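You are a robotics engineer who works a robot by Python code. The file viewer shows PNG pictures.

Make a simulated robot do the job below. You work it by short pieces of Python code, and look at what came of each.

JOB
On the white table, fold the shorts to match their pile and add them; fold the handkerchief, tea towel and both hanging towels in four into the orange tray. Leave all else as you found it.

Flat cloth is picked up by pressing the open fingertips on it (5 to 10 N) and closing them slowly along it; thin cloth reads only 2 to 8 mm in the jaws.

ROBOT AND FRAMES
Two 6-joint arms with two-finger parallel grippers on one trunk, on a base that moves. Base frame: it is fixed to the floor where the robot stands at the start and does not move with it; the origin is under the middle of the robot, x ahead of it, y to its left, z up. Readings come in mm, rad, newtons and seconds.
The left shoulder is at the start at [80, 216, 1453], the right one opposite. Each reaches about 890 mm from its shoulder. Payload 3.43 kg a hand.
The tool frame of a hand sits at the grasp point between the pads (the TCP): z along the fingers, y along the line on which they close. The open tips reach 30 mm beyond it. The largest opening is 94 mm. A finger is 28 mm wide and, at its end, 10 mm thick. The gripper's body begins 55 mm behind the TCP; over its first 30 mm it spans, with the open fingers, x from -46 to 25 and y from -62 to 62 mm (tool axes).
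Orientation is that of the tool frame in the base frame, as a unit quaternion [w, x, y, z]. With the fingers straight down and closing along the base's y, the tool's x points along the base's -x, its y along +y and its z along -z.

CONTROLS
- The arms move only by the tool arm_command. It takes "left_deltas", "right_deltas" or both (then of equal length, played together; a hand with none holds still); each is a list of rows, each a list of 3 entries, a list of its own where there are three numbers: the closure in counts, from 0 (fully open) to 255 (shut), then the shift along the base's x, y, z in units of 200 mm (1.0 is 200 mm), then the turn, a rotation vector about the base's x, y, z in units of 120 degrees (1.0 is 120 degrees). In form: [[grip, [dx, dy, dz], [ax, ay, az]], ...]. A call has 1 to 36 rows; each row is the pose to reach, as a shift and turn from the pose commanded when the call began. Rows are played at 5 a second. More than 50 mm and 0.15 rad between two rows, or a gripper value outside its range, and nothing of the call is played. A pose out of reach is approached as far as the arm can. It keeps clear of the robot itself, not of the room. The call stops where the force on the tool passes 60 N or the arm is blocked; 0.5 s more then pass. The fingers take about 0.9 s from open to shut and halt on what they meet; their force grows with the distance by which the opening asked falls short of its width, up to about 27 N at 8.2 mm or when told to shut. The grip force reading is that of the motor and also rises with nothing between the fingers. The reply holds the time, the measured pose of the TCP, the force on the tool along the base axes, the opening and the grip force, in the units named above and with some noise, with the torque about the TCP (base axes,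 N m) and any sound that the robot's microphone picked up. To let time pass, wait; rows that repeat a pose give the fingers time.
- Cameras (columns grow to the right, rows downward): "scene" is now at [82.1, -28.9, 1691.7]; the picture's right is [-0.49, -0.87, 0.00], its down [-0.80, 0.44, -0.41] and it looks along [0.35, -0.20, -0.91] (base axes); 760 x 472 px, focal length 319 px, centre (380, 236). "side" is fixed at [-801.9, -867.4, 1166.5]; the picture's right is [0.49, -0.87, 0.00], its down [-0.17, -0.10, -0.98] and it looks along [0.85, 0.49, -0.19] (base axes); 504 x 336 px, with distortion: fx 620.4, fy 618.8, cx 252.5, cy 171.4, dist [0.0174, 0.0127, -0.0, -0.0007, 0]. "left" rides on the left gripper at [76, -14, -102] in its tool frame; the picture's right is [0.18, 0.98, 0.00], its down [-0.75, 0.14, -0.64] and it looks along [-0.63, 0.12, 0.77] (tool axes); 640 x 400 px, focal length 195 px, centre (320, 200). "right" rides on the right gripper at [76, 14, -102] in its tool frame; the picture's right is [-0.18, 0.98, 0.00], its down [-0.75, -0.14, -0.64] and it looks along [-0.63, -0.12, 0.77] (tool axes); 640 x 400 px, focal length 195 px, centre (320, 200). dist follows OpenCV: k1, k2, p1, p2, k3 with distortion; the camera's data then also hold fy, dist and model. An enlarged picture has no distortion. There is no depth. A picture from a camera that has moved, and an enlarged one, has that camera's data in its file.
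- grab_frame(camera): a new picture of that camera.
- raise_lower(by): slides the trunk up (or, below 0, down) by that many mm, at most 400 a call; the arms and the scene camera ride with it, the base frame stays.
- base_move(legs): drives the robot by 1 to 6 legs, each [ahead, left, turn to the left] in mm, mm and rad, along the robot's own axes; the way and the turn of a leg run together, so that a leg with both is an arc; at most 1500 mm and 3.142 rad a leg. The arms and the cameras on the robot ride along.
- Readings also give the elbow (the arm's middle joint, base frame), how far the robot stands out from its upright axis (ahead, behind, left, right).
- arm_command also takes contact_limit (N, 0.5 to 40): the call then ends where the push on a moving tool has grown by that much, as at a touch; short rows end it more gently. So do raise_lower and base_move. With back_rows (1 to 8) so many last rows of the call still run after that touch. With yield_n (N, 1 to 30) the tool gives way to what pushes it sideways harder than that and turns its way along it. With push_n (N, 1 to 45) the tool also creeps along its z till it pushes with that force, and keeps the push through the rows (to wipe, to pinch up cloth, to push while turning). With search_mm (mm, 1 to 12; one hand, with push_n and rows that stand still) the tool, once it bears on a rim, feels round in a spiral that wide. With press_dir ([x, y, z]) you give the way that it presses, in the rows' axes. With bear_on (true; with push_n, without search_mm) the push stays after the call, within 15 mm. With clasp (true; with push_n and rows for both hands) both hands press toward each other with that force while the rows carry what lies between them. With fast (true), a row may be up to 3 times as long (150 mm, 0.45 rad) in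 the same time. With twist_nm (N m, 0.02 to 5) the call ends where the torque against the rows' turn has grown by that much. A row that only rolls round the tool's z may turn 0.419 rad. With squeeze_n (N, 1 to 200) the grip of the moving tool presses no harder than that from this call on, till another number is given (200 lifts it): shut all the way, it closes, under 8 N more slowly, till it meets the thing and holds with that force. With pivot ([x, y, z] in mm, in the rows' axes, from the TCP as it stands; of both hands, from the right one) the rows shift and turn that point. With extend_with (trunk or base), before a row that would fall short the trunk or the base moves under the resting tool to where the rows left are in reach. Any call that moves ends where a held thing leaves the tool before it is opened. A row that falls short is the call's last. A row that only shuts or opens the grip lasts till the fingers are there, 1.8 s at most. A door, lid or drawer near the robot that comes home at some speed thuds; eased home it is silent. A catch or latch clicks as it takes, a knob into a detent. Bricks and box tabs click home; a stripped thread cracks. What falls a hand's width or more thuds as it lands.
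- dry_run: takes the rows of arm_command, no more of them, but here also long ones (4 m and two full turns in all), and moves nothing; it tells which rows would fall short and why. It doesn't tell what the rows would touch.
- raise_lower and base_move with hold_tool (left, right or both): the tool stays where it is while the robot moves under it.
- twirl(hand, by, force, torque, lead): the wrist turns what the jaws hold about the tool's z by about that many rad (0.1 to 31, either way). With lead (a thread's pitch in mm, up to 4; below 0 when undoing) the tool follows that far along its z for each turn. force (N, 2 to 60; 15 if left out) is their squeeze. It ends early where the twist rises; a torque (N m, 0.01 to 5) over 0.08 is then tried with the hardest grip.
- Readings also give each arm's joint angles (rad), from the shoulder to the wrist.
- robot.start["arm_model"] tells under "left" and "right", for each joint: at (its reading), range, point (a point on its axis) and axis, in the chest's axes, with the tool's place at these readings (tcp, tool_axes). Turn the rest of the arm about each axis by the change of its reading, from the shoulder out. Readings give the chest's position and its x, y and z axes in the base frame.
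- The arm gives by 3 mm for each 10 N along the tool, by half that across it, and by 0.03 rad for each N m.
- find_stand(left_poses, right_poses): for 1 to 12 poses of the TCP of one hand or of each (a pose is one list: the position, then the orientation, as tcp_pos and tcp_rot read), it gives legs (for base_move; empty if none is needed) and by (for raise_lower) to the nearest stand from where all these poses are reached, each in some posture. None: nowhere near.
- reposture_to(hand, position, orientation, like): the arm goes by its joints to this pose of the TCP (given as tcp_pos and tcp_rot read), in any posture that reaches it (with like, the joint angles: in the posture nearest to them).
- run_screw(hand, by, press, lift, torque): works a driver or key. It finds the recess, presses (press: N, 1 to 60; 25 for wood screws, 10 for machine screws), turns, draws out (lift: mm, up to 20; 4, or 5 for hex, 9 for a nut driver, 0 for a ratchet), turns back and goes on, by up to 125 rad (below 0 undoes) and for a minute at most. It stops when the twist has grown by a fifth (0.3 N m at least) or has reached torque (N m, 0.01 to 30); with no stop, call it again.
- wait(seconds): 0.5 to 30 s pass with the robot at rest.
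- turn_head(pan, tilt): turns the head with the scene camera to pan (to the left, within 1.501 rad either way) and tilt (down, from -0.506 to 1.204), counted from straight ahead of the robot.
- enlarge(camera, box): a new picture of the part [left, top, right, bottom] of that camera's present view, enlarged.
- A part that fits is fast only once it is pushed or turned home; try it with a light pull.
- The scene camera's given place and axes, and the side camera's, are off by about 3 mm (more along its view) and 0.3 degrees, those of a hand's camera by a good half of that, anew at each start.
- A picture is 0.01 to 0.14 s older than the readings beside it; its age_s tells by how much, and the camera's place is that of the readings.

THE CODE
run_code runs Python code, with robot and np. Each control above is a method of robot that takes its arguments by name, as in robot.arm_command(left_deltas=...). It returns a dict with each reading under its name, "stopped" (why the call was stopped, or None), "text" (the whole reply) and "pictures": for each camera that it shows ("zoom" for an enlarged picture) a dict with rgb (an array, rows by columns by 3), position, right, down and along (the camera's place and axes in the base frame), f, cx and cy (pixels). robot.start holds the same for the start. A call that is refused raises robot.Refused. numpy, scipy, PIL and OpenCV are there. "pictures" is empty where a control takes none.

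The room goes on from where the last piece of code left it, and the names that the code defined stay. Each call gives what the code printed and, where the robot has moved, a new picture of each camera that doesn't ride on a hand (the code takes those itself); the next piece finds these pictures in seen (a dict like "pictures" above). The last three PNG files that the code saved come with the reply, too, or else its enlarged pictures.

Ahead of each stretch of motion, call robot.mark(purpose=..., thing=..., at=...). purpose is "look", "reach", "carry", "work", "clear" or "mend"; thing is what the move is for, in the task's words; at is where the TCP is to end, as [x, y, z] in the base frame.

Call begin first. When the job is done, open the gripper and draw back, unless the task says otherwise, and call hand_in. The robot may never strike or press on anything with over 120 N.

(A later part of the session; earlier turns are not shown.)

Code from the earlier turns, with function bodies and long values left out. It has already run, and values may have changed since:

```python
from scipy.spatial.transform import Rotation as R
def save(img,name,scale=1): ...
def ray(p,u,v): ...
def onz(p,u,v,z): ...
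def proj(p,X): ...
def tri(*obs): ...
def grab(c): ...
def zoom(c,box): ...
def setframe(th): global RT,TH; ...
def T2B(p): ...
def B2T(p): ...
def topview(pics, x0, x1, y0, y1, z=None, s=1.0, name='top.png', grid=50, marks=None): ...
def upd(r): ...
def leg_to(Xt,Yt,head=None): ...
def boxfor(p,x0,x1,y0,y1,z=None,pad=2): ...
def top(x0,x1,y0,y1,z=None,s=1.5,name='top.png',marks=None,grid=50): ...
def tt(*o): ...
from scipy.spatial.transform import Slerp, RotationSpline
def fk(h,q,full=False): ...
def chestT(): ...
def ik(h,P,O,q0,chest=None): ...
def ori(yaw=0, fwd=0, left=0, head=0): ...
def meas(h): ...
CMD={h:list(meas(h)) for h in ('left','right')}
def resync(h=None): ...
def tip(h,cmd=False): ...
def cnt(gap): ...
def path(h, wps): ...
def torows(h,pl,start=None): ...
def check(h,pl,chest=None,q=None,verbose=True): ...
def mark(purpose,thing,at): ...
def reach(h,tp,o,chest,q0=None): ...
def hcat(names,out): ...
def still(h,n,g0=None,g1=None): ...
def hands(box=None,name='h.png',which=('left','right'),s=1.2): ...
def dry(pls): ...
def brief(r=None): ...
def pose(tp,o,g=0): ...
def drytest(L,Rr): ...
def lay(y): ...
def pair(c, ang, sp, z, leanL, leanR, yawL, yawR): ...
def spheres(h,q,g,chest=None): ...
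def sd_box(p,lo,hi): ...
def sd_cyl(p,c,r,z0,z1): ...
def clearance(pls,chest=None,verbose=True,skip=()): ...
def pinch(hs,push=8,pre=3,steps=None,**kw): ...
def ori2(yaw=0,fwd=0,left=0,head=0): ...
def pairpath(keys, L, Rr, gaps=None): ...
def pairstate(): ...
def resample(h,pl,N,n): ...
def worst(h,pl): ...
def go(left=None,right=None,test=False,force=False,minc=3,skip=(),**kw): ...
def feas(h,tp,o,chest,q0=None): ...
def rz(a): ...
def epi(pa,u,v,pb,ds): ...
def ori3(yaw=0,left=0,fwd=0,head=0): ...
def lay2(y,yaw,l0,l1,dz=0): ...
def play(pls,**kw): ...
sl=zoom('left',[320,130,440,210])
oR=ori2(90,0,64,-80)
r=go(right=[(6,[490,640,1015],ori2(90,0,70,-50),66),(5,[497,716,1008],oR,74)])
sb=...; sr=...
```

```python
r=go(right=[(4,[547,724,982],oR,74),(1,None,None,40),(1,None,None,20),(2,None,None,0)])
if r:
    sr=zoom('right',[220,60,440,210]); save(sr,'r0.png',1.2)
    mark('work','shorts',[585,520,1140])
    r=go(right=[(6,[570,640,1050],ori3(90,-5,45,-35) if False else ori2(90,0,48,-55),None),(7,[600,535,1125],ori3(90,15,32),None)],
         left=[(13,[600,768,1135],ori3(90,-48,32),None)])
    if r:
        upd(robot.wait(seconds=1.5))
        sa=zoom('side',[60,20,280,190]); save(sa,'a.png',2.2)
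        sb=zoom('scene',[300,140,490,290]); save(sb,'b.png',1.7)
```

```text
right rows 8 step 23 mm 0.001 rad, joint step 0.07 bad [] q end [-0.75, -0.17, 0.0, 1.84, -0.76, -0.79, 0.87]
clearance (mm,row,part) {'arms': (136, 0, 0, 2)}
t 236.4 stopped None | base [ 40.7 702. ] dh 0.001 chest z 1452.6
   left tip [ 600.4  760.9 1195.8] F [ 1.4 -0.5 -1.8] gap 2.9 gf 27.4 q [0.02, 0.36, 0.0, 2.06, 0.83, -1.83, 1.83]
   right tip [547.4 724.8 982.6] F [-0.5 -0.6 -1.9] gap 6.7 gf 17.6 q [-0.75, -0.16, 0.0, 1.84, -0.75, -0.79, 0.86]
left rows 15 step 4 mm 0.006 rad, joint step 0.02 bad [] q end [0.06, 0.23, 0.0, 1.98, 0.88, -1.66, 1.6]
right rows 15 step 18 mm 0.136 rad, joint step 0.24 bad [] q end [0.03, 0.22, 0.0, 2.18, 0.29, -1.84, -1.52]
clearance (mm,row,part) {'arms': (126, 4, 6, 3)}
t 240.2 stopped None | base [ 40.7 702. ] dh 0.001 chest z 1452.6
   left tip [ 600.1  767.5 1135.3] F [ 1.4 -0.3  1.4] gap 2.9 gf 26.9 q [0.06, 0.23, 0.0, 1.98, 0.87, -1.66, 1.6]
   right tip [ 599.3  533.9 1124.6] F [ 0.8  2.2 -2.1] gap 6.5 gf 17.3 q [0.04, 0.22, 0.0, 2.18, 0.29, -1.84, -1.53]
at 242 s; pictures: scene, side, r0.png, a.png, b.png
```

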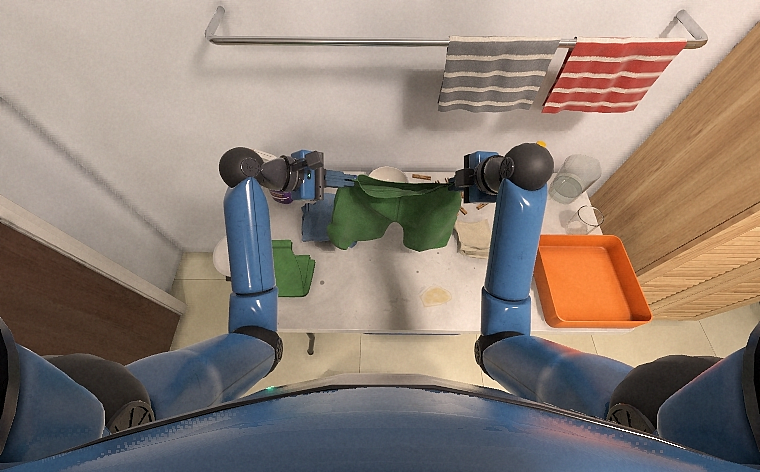

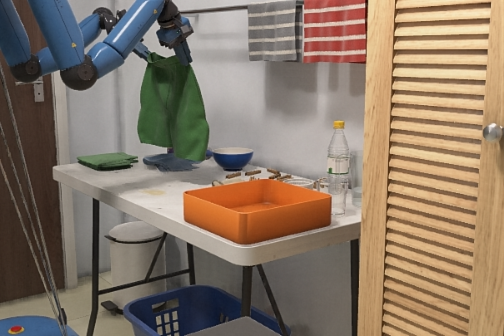

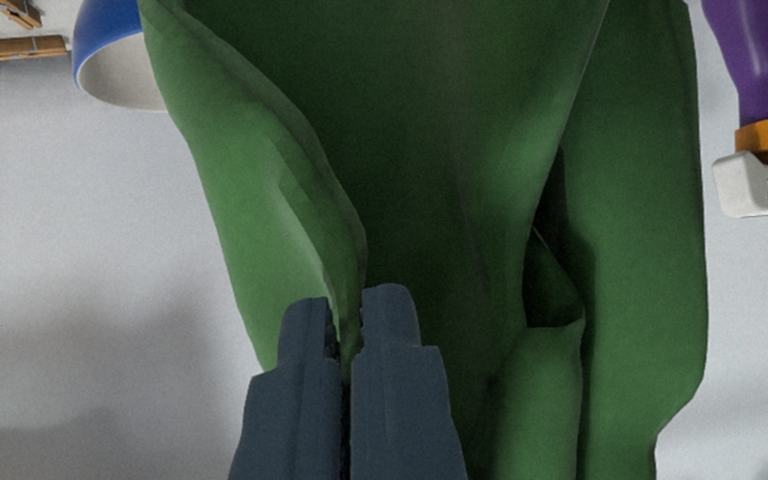

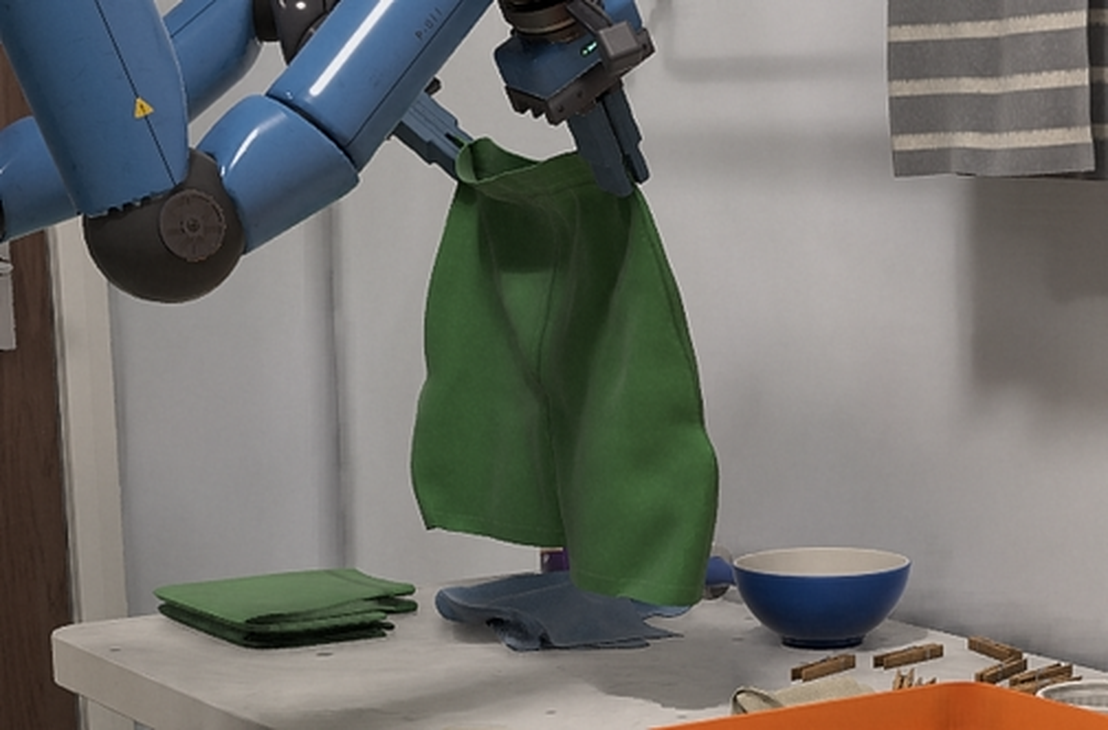

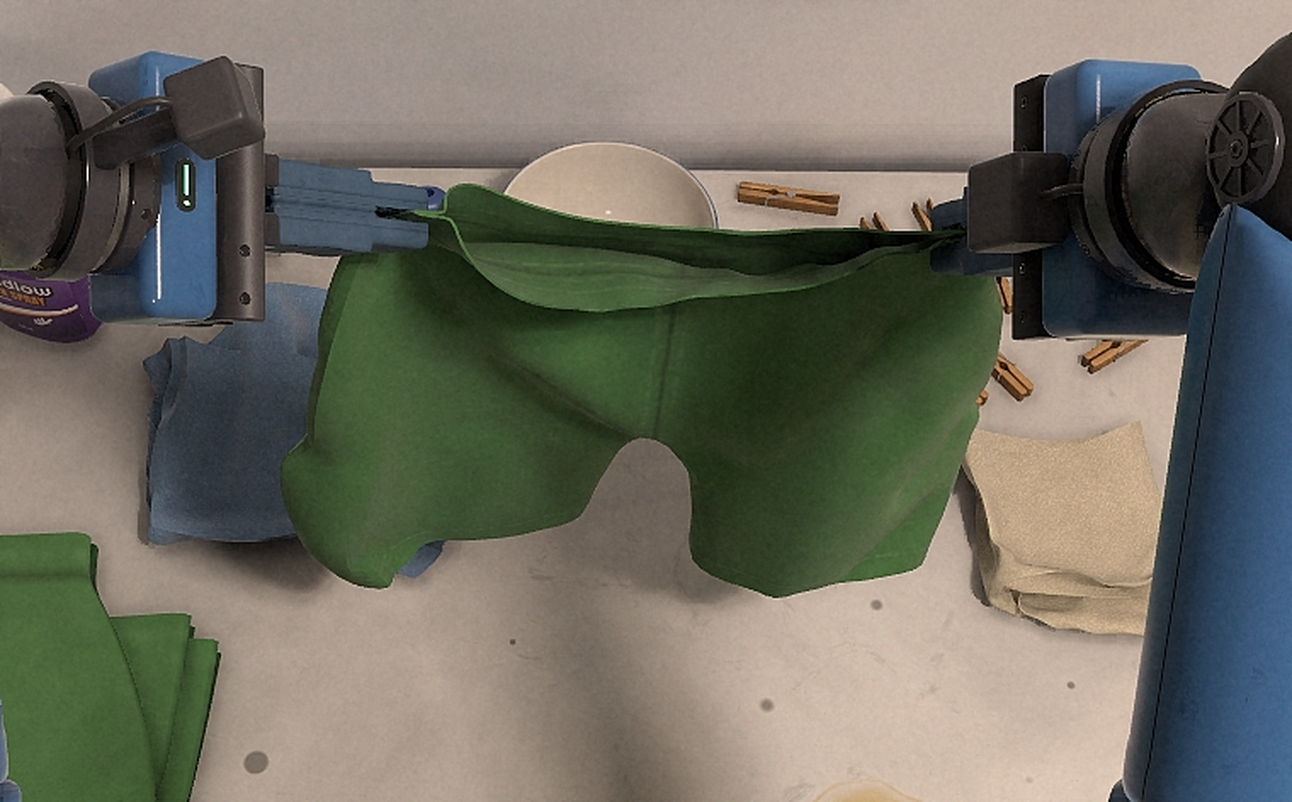

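```python
mark('work','shorts',[350,795,780])
def lay3(y,l0,l1,dx,dz):
    f=lambda t:l0+(l1-l0)*t
    return [(5,[705+dx,y,1078+dz],ori3(90,f(.2),36),None),(3,[655+dx,y,1035+dz],ori3(90,f(.4),38),None),(4,[550+dx,y,925+dz],ori3(90,f(.7),40),None),(4,[435+dx,y,805+dz/2],ori3(90,f(1),42),None),(3,[358+dx,y,764],ori3(90,f(1),42),None)]
r=go(left=lay3(775,-48,-40,0,4),right=lay3(530,15,8,8,-4))
if r:
    zt=top(300,780,400,900,s=2)
    hp=hands(s=1.3)
```

```text
left rows 19 step 45 mm 0.015 rad, joint step 0.15 bad [] q end [0.08, -0.45, 0.0, 1.41, 1.28, -0.79, 0.32]
right rows 19 step 45 mm 0.015 rad, joint step 0.15 bad [] q end [-0.13, -0.58, 0.0, 1.62, 0.18, -0.31, -1.65]
clearance (mm,row,part) {'arms': (218, 0, 6, 6)}
t 247.1 stopped None | base [ 40.7 702. ] dh 0.001 chest z 1452.6
   left tip [355.8 774.5 763.8] F [ 3.4 -4.1 -0.8] gap 2.9 gf 27.4 q [0.07, -0.45, 0.0, 1.41, 1.28, -0.79, 0.33]
   right tip [365.2 530.8 764.6] F [ 1.4  2.4 -2.5] gap 6.5 gf 17.7 q [-0.13, -0.58, 0.0, 1.62, 0.16, -0.3, -1.62]
at 247 s; pictures: scene, side, top.png, h.png
```

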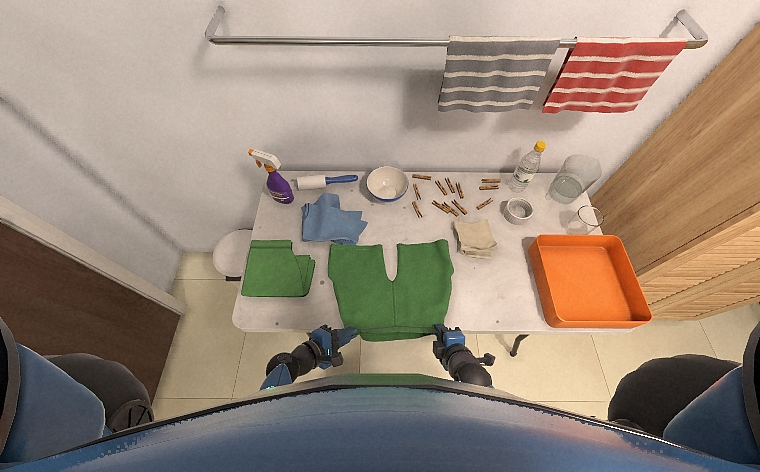

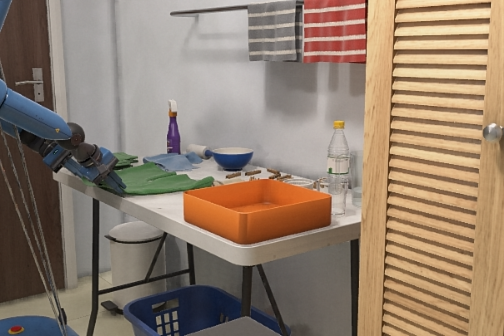

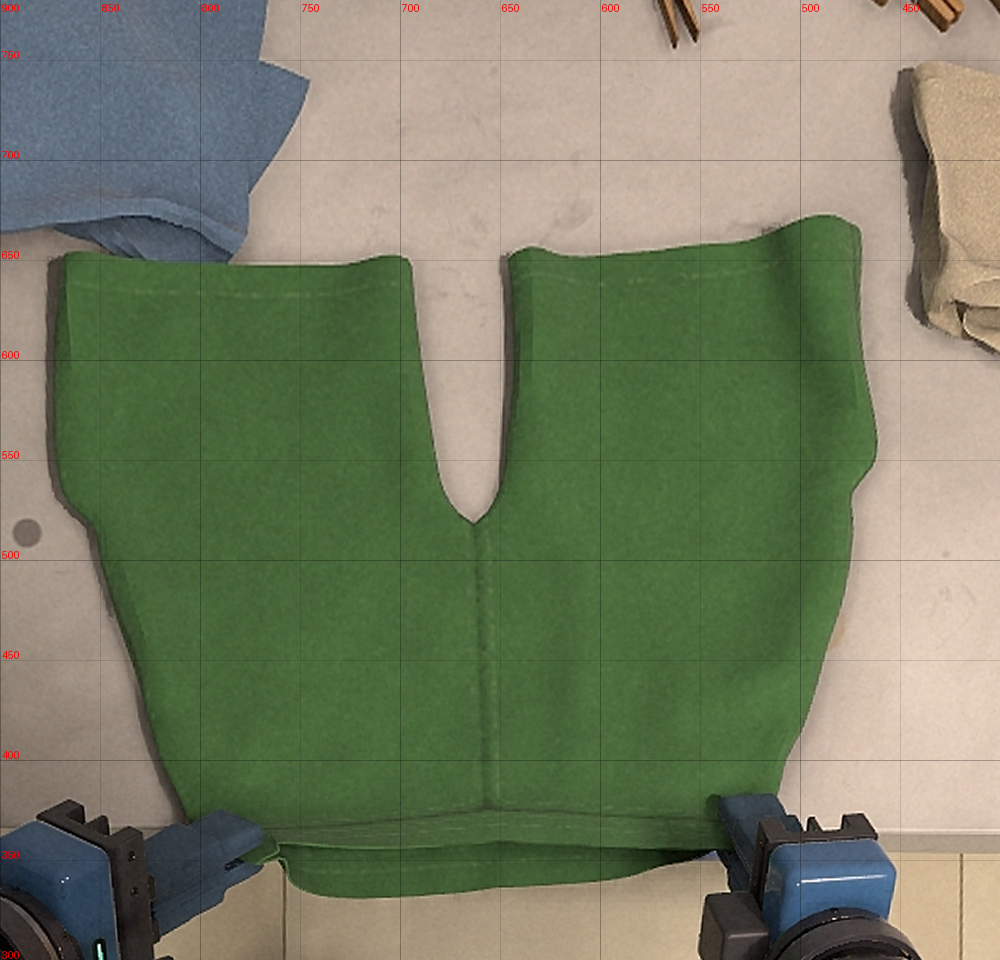

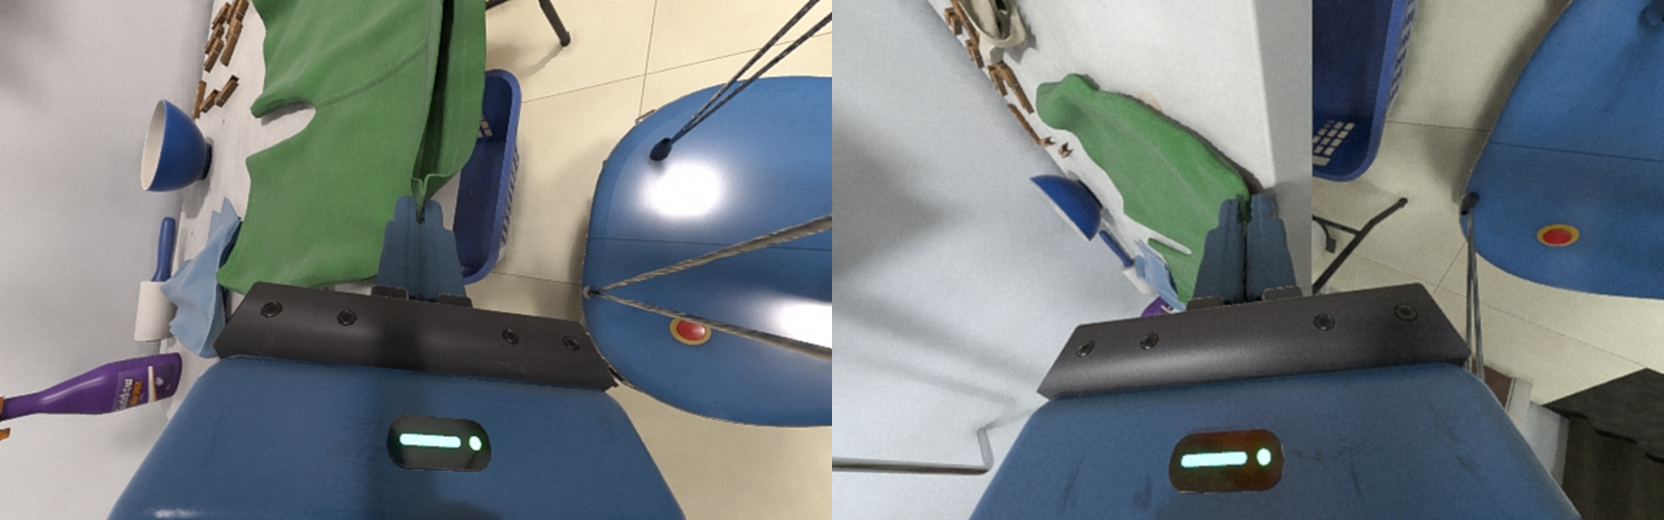

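```python
mark('clear','shorts',[400,520,880])
r=go(right=[(2,[363,531,757],None,None),(2,None,None,28),(3,[335,520,775],ori3(90,8,34),34),(7,[430,540,880],ori(45,22),46)])
r=upd(robot.raise_lower(by=-120,hold_tool='both')); resync(); brief(r)
zt=top(300,780,400,900,z=750,s=2)
```

```text
right rows 14 step 36 mm 0.120 rad, joint step 0.31 bad [] q end [-0.24, -0.36, 0.0, 2.04, -0.09, -1.31, -0.54]
clearance (mm,row,part) {'arms': (195, 11, 4, 3)}
t 255.9 stopped None | base [ 40.8 702. ] dh 0.001 chest z 1452.6
   left tip [357.6 775.  764.5] F [ 1.8 -1.1 -0.4] gap 2.9 gf 27.0 q [0.07, -0.45, 0.0, 1.41, 1.28, -0.79, 0.33]
   right tip [430.7 539.9 880.3] F [ 1.5  0.6 -1.4] gap 44.4 gf 0.0 q [-0.24, -0.36, 0.0, 2.04, -0.1, -1.31, -0.54]
t 258.2 stopped None | base [ 40.7 702. ] dh 0.001 chest z 1335.6
   left tip [357.7 775.4 764.3] F [ 1.9  0.8 -0.6] gap 2.9 gf 27.4 q [0.08, -0.62, 0.0, 1.92, 1.01, -0.93, 0.74]
   right tip [431.  539.9 880.5] F [ 0.1 -1.4 -0.7] gap 44.4 gf 0.1 q [-0.24, -0.29, 0.0, 2.37, -0.09, -1.7, -0.58]
at 258 s; pictures: scene, side, top.png
```

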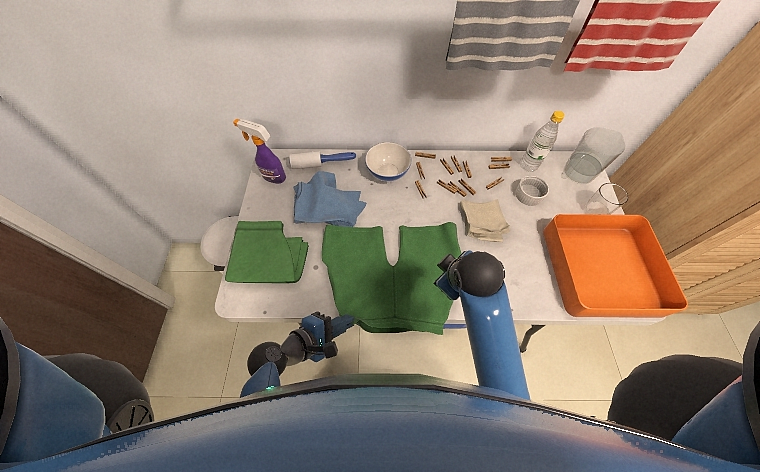

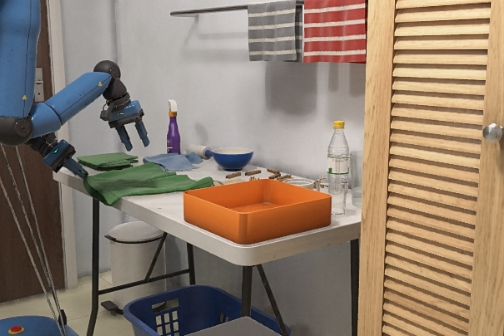

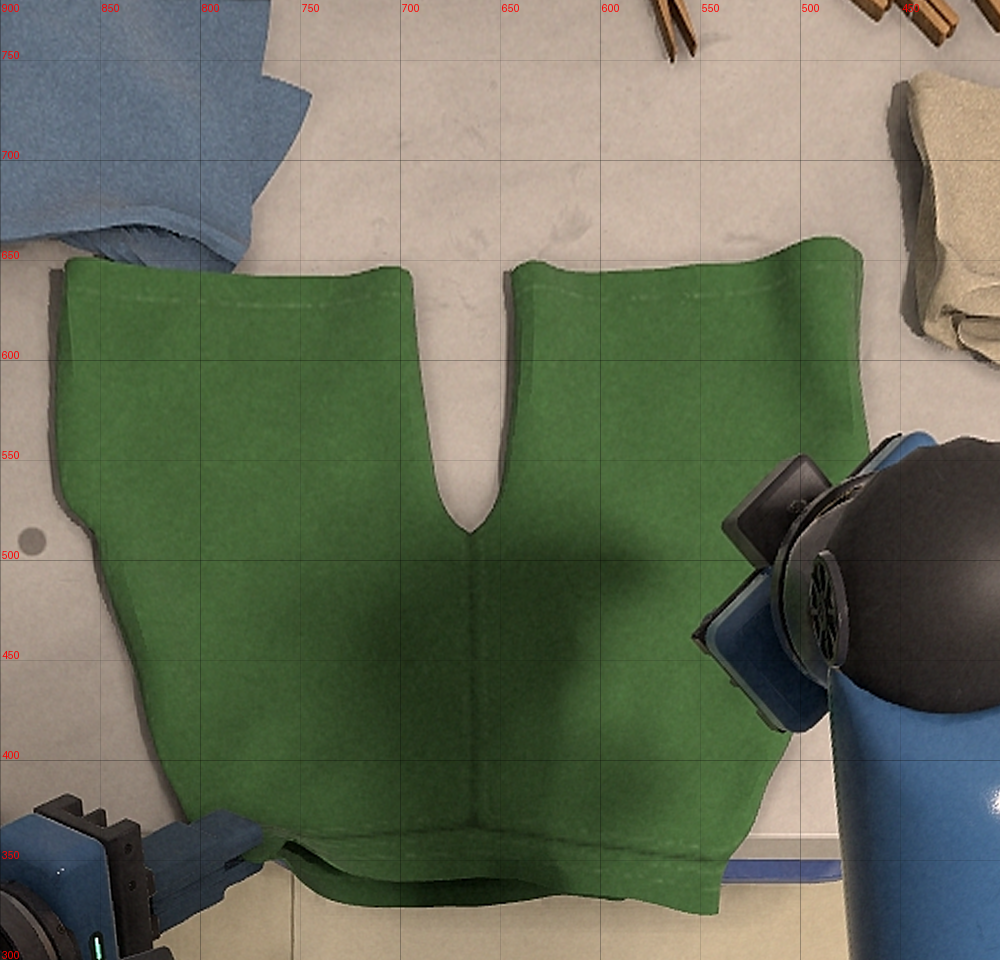

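```python
def rx(a): return R.from_euler('x',a,degrees=True).as_matrix()
def ry(a): return R.from_euler('y',a,degrees=True).as_matrix()
OL=CMD['left'][1].copy(); TL=tip('left')
def foldL(th,pit):
    return [(4,[357,748,812],rx(th*.2)@ry(pit*.2)@OL,None),(4,[354,668,843],rx(th*.5)@ry(pit*.6)@OL,None),(4,[351,590,818],rx(th*.8)@ry(pit*.9)@OL,None),(4,[350,553,772],rx(th)@ry(pit)@OL,None)]
foldR=[(4,[611,800,838],ori2(0,20,6),None),(4,[612,672,892],ori2(0,18,18),None),(4,[612,550,840],ori2(0,14,30),None),(4,[612,492,772],ori2(0,12,36),None)]
apr=[(8,[590,790,830],ori2(5,20,0),46),(4,[614,853,752],ori2(0,20,0),46)]
for th,pit in [(70,0),(60,15),(75,20)]:
    print(th,pit); go(left=[(12,None,None,None)]+foldL(th,pit),right=apr+foldR,test=True)
```

```text
70 0
left rows 29 step 25 mm 0.088 rad, joint step 0.26 bad [] q end [-1.33, 0.28, 0.0, 1.29, -0.62, -1.76, 2.21]
right rows 29 step 48 mm 0.085 rad, joint step 0.20 bad [] q end [0.28, 0.3, 0.0, 1.25, 0.66, -1.52, -0.24]
clearance (mm,row,part) {'arms': (-52, 27, 2, 0), 'r:pile': (24, 11, 5)}
DRY: left hand would fall short: row 22, 23, 24, 25, 26, 27, 28, 29 (row 22: the arm would meet the robot's body; short by 23.0 mm and 0.087 rad; no clear posture reaches the last pose from here; it does with the base -141.0 mm ahead and -141.0 to the left and the trunk moved by -150.0; with extend_with the robot looks for a place from which the rows are in reach)
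60 15
left rows 29 step 25 mm 0.080 rad, joint step 0.24 bad [] q end [-1.24, 0.27, 0.0, 1.37, -0.44, -1.78, 2.38]
right rows 29 step 48 mm 0.085 rad, joint step 0.20 bad [] q end [0.28, 0.3, 0.0, 1.25, 0.66, -1.52, -0.24]
clearance (mm,row,part) {'arms': (-57, 28, 2, 0), 'r:pile': (24, 11, 5)}
DRY: left hand would fall short: row 23, 24, 25, 26, 27, 28, 29 (row 23: the arm would meet the robot's body; short by 19.0 mm and 0.07 rad; no clear posture reaches the last pose from here; it does with the base -141.0 mm ahead and -141.0 to the left; with extend_with the robot looks for a place from which the rows are in reach)
75 20
left rows 29 step 26 mm 0.101 rad, joint step 0.24 bad [] q end [-1.25, 0.48, 0.0, 0.98, -0.48, -1.89, 2.43]
right rows 29 step 48 mm 0.085 rad, joint step 0.20 bad [] q end [0.28, 0.3, 0.0, 1.25, 0.66, -1.52, -0.24]
clearance (mm,row,part) {'arms': (-77, 27, 2, 1), 'r:pile': (24, 11, 5)}
DRY: left hand would fall short: row 21, 22, 23, 24, 25, 26, 27, 28, 29 (row 21: the arm would meet the other arm; short by 13.0 mm and 0.052 rad; no clear posture reaches the last pose from here; it does with the base -212.0 mm ahead and -212.0 to the left; with extend_with the robot looks for a place from which the rows are in reach)
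right hand would fall short: row 21 (row 21: the arm would meet the other arm; short by 24.0 mm and 0.035 rad; another posture of the arm reaches the last pose; with extend_with the robot looks for a place from which the rows are in reach)
at 258 s; pictures: scene, side
```

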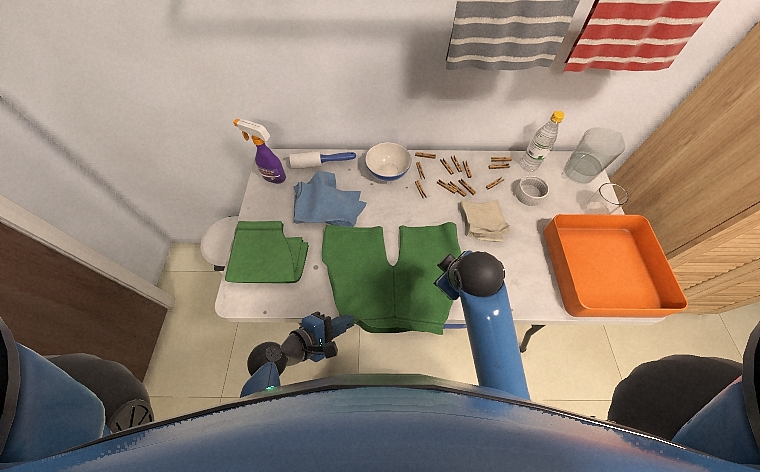

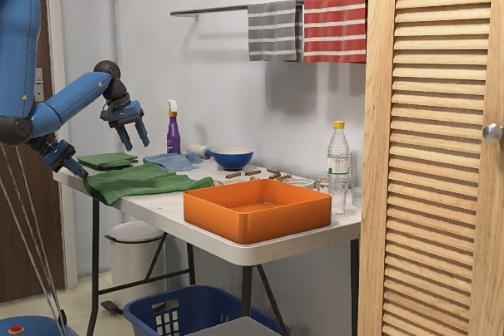

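```python
for th,pit in [(35,0),(25,0),(40,-15),(30,-25),(15,0)]:
    print(th,pit, (rx(th)@ry(pit)@OL)[:,2].round(2).tolist()); go(left=[(12,None,None,None)]+foldL(th,pit),right=apr+foldR,test=True)
```

```text
35 0 [0.51, -0.2, -0.84]
left rows 29 step 24 mm 0.044 rad, joint step 0.26 bad [] q end [-1.24, -0.06, 0.0, 1.73, -0.45, -1.3, 2.39]
right rows 29 step 48 mm 0.085 rad, joint step 0.20 bad [] q end [0.28, 0.3, 0.0, 1.25, 0.66, -1.52, -0.24]
clearance (mm,row,part) {'arms': (15, 25, 4, 0), 'r:pile': (24, 11, 5)}
DRY: left hand would fall short: row 24, 25, 26, 27, 28, 29 (row 24: the arm would meet the robot's body; short by 22.0 mm and 0.052 rad; no clear posture reaches the last pose from here; it does with the base -71.0 mm ahead and -71.0 to the left; it does with the tool turned by [-0.279, 0.332, -0.279] rad about the base axes; with extend_with the robot looks for a place from which the rows are in reach)
25 0 [0.51, -0.34, -0.79]
left rows 29 step 24 mm 0.032 rad, joint step 0.26 bad [] q end [-1.21, -0.14, 0.0, 1.79, -0.41, -1.11, 2.45]
right rows 29 step 48 mm 0.085 rad, joint step 0.20 bad [] q end [0.28, 0.3, 0.0, 1.25, 0.66, -1.52, -0.24]
clearance (mm,row,part) {'arms': (27, 25, 4, 0), 'r:pile': (24, 11, 5)}
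DRY: left hand would fall short: row 24, 25, 26, 27, 28, 29 (row 24: the arm would meet the robot's body; short by 5.0 mm and 0.0 rad; no clear posture reaches the last pose from here; it does with the base -100.0 mm ahead and 0.0 to the left; it does with the tool turned by [-0.157, 0.14, -0.157] rad about the base axes; with extend_with the robot looks for a place from which the rows are in reach)
40 -15 [0.64, -0.22, -0.73]
left rows 29 step 24 mm 0.057 rad, joint step 0.30 bad [] q end [-1.33, -0.09, 0.0, 1.7, -0.65, -1.22, 2.34]
right rows 29 step 48 mm 0.085 rad, joint step 0.20 bad [] q end [0.28, 0.3, 0.0, 1.25, 0.66, -1.52, -0.24]
clearance (mm,row,part) {'arms': (32, 23, 4, 0), 'r:pile': (24, 11, 5)}
DRY: left hand would fall short: row 22, 23, 24, 25, 26, 27, 28, 29 (row 22: the arm would meet the robot's body; short by 8.0 mm and 0.017 rad; no clear posture reaches the last pose from here; it does with the base -71.0 mm ahead and -71.0 to the left; it does with the tool turned by [-0.157, 0.367, -0.332] rad about the base axes; with extend_with the robot looks for a place from which the rows are in reach)
30 -25 [0.7, -0.41, -0.58]
left rows 29 step 24 mm 0.057 rad, joint step 0.37 bad [] q end [-1.34, -0.2, 0.0, 1.69, -0.84, -0.92, 2.52]
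right rows 29 step 48 mm 0.085 rad, joint step 0.20 bad [] q end [0.28, 0.3, 0.0, 1.25, 0.66, -1.52, -0.24]
clearance (mm,row,part) {'arms': (58, 23, 4, 0), 'r:pile': (24, 11, 5)}
DRY: left hand would fall short: row 22, 23, 24, 25, 26, 27, 28, 29 (row 22: the arm would meet the robot's body; short by 9.0 mm and 0.017 rad; no clear posture reaches the last pose from here; it does with the base -100.0 mm ahead and 0.0 to the left; it does with the tool turned by [-0.087, 0.297, -0.419] rad about the base axes; with extend_with the robot looks for a place from which the rows are in reach)
15 0 [0.51, -0.47, -0.72]
left rows 29 step 24 mm 0.019 rad, joint step 0.26 bad [] q end [-1.17, -0.22, 0.0, 1.8, -0.37, -0.89, 2.51]
right rows 29 step 48 mm 0.085 rad, joint step 0.20 bad [] q end [0.28, 0.3, 0.0, 1.25, 0.66, -1.52, -0.24]
clearance (mm,row,part) {'arms': (42, 25, 4, 0), 'r:pile': (24, 11, 5)}
DRY: left hand would fall short: row 26, 27, 28, 29 (row 26: the arm would meet the robot's body; short by 17.0 mm and 0.017 rad; no clear posture reaches the last pose from here; it does with the base -100.0 mm ahead and 0.0 to the left; it does with the tool turned by [-0.157, 0.122, -0.175] rad about the base axes; with extend_with the robot looks for a place from which the rows are in reach)
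at 258 s; pictures: scene, side
```

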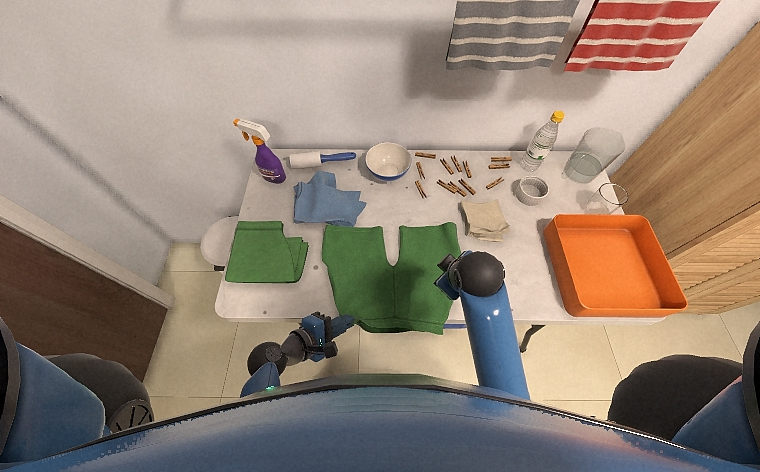

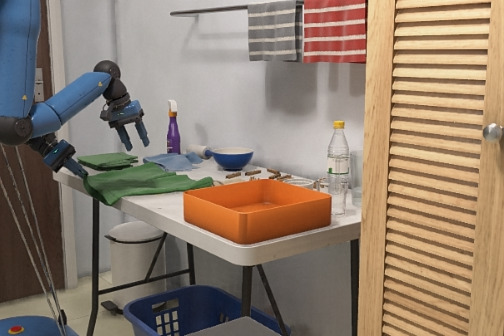

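```python
def blend(A,B,t): return Slerp([0,1],R.from_matrix([A,B]))(t).as_matrix()
def foldL2(OE):
    return [(4,[357,748,812],blend(OL,OE,.25),None),(4,[354,668,843],blend(OL,OE,.55),None),(4,[351,590,818],blend(OL,OE,.85),None),(4,[350,555,770],OE,None)]
for a in [(0,10,-10),(0,5,0),(10,15,-20),(0,0,-10)]:
    print(a); go(left=[(12,None,None,None)]+foldL2(ori(*a)),right=apr+foldR,test=True)
```

```text
(0, 10, -10)
left rows 29 step 24 mm 0.106 rad, joint step 0.13 bad [] q end [-1.04, 0.05, 0.0, 1.71, -0.06, -1.52, 1.04]
right rows 29 step 48 mm 0.085 rad, joint step 0.20 bad [] q end [0.28, 0.3, 0.0, 1.25, 0.66, -1.52, -0.24]
clearance (mm,row,part) {'arms': (53, 28, 2, 0), 'r:pile': (24, 11, 5)}
DRY: left hand would fall short: row 29 (row 29: the arm would meet the robot's body; short by 18.0 mm and 0.07 rad; no clear posture reaches the last pose from here; it does with the base -71.0 mm ahead and -71.0 to the left; it does with the tool turned by [-0.244, 0.105, -0.052] rad about the base axes; with extend_with the robot looks for a place from which the rows are in reach)
(0, 5, 0)
left rows 29 step 25 mm 0.114 rad, joint step 0.13 bad [] q end [-1.05, 0.17, 0.0, 1.57, -0.08, -1.7, 1.04]
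right rows 29 step 48 mm 0.085 rad, joint step 0.20 bad [] q end [0.28, 0.3, 0.0, 1.25, 0.66, -1.52, -0.24]
clearance (mm,row,part) {'arms': (25, 28, 2, 0), 'r:pile': (24, 11, 5)}
DRY: left hand would fall short: row 27, 28, 29 (row 27: the arm would meet the robot's body; short by 11.0 mm and 0.035 rad; no clear posture reaches the last pose from here; it does with the base 0.0 mm ahead and -100.0 to the left; it does with the tool turned by [-0.471, 0.209, -0.052] rad about the base axes; with extend_with the robot looks for a place from which the rows are in reach)
(10, 15, -20)
left rows 29 step 24 mm 0.088 rad, joint step 0.14 bad [] q end [-1.03, -0.07, 0.0, 1.8, -0.05, -1.29, 1.21]
right rows 29 step 48 mm 0.085 rad, joint step 0.20 bad [] q end [0.28, 0.3, 0.0, 1.25, 0.66, -1.52, -0.24]
clearance (mm,row,part) {'arms': (63, 24, 4, 0), 'r:pile': (24, 11, 5)}
DRY: every row is in reach
(0, 0, -10)
left rows 29 step 24 mm 0.106 rad, joint step 0.12 bad [] q end [-0.95, 0.11, 0.0, 1.65, 0.1, -1.61, 0.96]
right rows 29 step 48 mm 0.085 rad, joint step 0.20 bad [] q end [0.28, 0.3, 0.0, 1.25, 0.66, -1.52, -0.24]
clearance (mm,row,part) {'arms': (54, 25, 4, 0), 'r:pile': (24, 11, 5)}
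DRY: every row is in reach
at 258 s; pictures: scene, side
```

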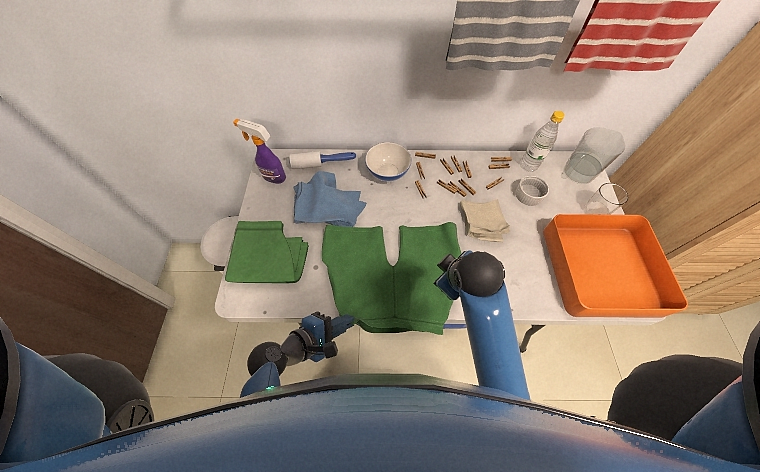

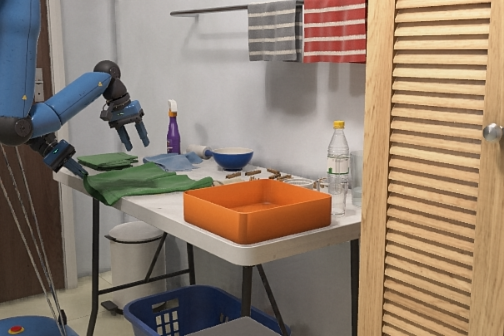

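```python
mark('reach','shorts',[604,853,778])
r=go(right=apr)
if r:
    hp0=hands([160,40,480,240],which=['right'],s=1.2,name='h0.png')
    pinch(['right'],pre=4,steps=[31,16],press_dir=[0,0,-1])
    hp=hands([160,40,480,240],which=['right'],s=1.2)
```

```text
right rows 13 step 46 mm 0.081 rad, joint step 0.19 bad [] q end [-0.73, 0.64, 0.0, 0.75, -0.25, -1.13, 0.81]
clearance (mm,row,part) {'arms': (103, 12, 3, 4), 'r:pile': (21, 12, 5)}
t 261.4 stopped None | base [ 40.7 702. ] dh 0.001 chest z 1332.2
   left tip [357.9 774.8 764.4] F [ 0.8  0.1 -1. ] gap 2.9 gf 26.6 q [0.07, -0.62, 0.0, 1.93, 1.0, -0.93, 0.75]
   right tip [613.7 853.2 751.7] F [ 1.1  0.2 -2.2] gap 44.4 gf 0.1 q [-0.73, 0.64, 0.0, 0.77, -0.25, -1.15, 0.81]
t 269.1 stopped None | base [ 40.7 702. ] dh 0.001 chest z 1332.2
   left tip [357.6 774.8 764.6] F [ 1.2  1.  -0.8] gap 2.9 gf 26.6 q [0.07, -0.62, 0.0, 1.93, 1.0, -0.93, 0.75]
   right tip [614.5 853.6 746.6] F [-0.3 -1.5  8.3] gap 6.7 gf 4.3 q [-0.73, 0.65, 0.0, 0.73, -0.26, -1.12, 0.82]
at 269 s; pictures: scene, side, h0.png, h.png
```

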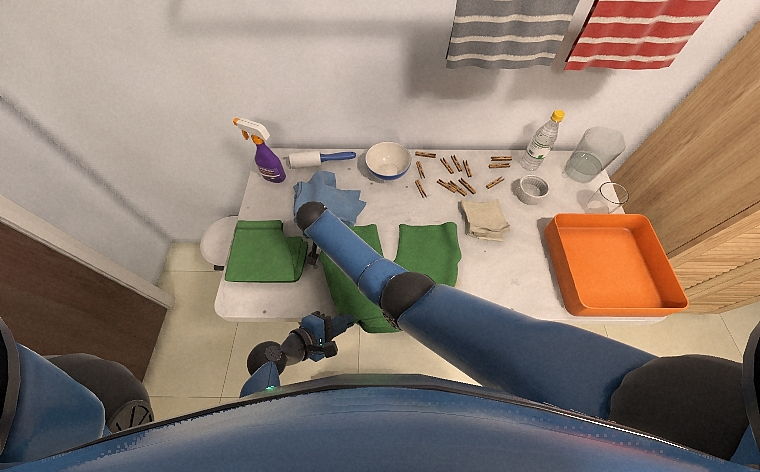

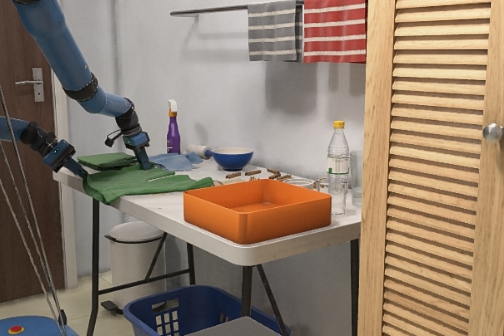

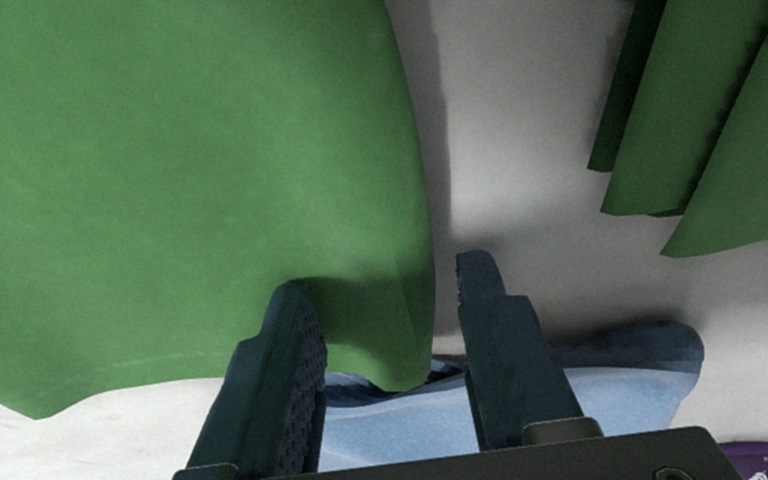

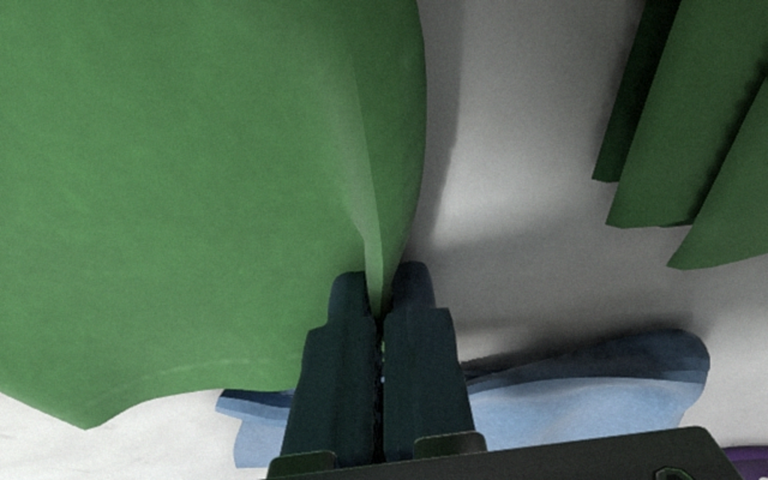

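```python
OL=CMD['left'][1].copy(); OE=ori(0,0,-10)
mark('work','shorts',[350,560,810])
L=[(2,None,None,None),(4,[357,748,812],blend(OL,OE,.25),None),(4,[354,668,843],blend(OL,OE,.55),None),(4,[351,592,818],blend(OL,OE,.85),None),(3,[350,562,782],OE,None)]
Rr=[(2,[614,853,753],None,None),(4,[612,800,838],ori2(0,20,6),None),(4,[612,672,892],ori2(0,18,18),None),(4,[613,555,842],ori2(0,14,30),None),(3,[614,502,790],ori2(0,12,36),None)]
r=go(left=L,right=Rr)
if r:
    zt=top(300,720,420,800,z=755,s=2.2)
    hp=hands(s=1.3)
    save(zoom('side',[90,130,240,230]),'s.png',2)
```

```text
left rows 17 step 26 mm 0.110 rad, joint step 0.12 bad [] q end [-0.94, 0.1, 0.0, 1.71, 0.1, -1.66, 0.96]
right rows 17 step 40 mm 0.055 rad, joint step 0.18 bad [] q end [0.26, 0.3, 0.0, 1.33, 0.65, -1.56, -0.18]
clearance (mm,row,part) {'arms': (54, 14, 4, 0)}
t 273.1 stopped None | base [ 40.7 702. ] dh 0.001 chest z 1332.2
   left tip [350.1 561.6 782.2] F [ 0.8 -0.6  0. ] gap 2.9 gf 26.4 q [-0.94, 0.09, 0.0, 1.71, 0.11, -1.66, 0.96]
   right tip [613.5 501.6 785.9] F [ 0.1 -1.2 -1.5] gap 3.4 gf 27.3 q [0.26, 0.3, 0.0, 1.32, 0.65, -1.56, -0.19]
at 273 s; pictures: scene, side, top.png, h.png, s.png
```

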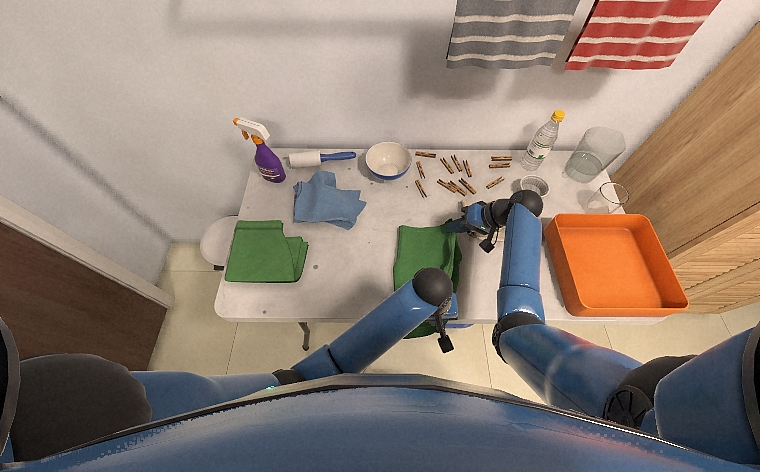

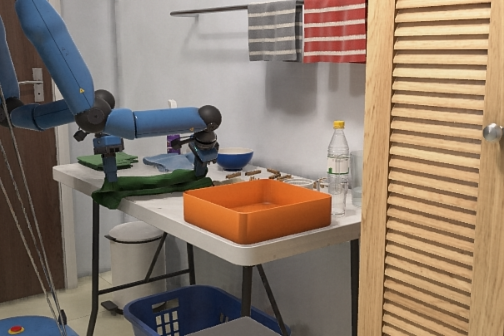

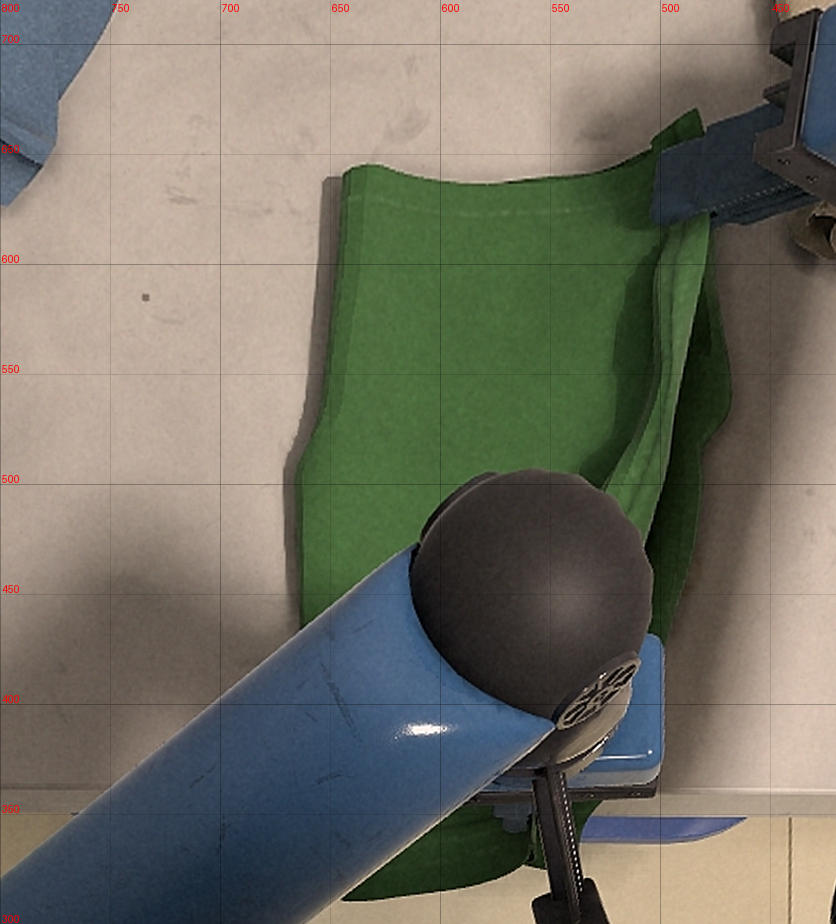

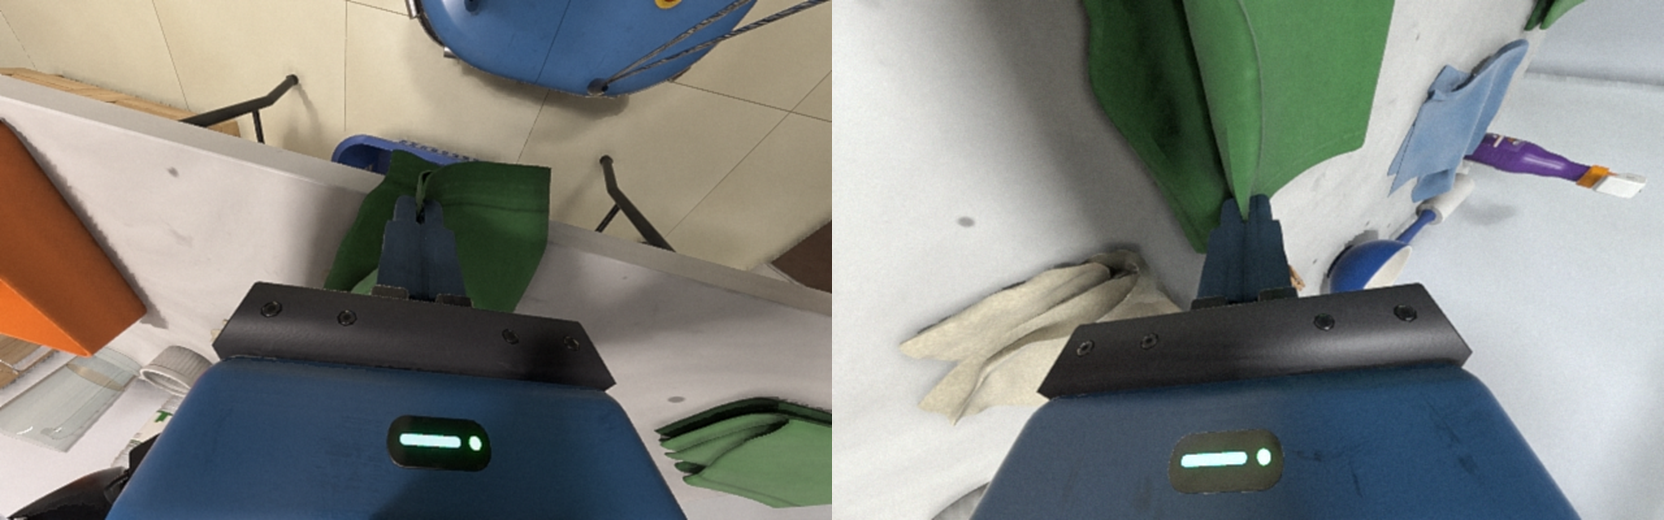

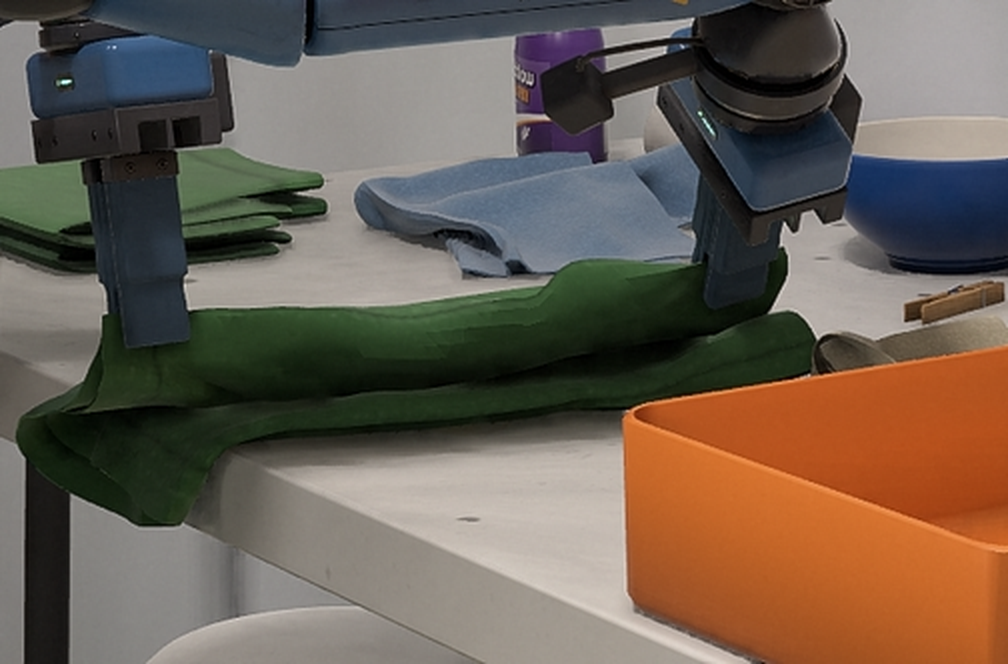

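```python
mark('clear','shorts',[350,700,880])
OE2=ori(0,0,-14)
r=go(left=[(3,[350,554,768],OE2,None),(2,[350,550,772],None,26),(3,[350,548,800],None,34),(8,[350,760,850],ori(-10,20,-10),50)],
     right=[(3,[614,493,772],ori2(0,12,40),None),(2,[614,488,777],None,26),(3,[612,462,792],ori2(0,12,32),34),(8,[470,360,880],ori2(10,14,10),50)])
if r:
    zt=top(280,720,420,800,z=755,s=2.2)
    save(zoom('side',[90,130,240,230]),'s.png',2)
```

```text
left rows 16 step 45 mm 0.052 rad, joint step 0.14 bad [] q end [-0.67, -0.44, 0.0, 2.37, -0.08, -1.55, 0.48]
right rows 16 step 36 mm 0.057 rad, joint step 0.11 bad [] q end [0.52, 0.02, 0.0, 2.09, 0.29, -1.97, -0.54]
clearance (mm,row,part) {'arms': (58, 7, 4, 0)}
t 277.1 stopped None | base [ 40.7 702. ] dh 0.001 chest z 1332.2
   left tip [350.3 759.5 849.7] F [-0.8 -0.1  1.5] gap 50.2 gf 0.1 q [-0.67, -0.44, 0.0, 2.37, -0.08, -1.56, 0.48]
   right tip [469.5 360.1 879.4] F [-0.8  1.5 -2. ] gap 50.4 gf 0.0 q [0.52, 0.02, 0.0, 2.1, 0.3, -1.97, -0.53]
at 277 s; pictures: scene, side, top.png, s.png
```

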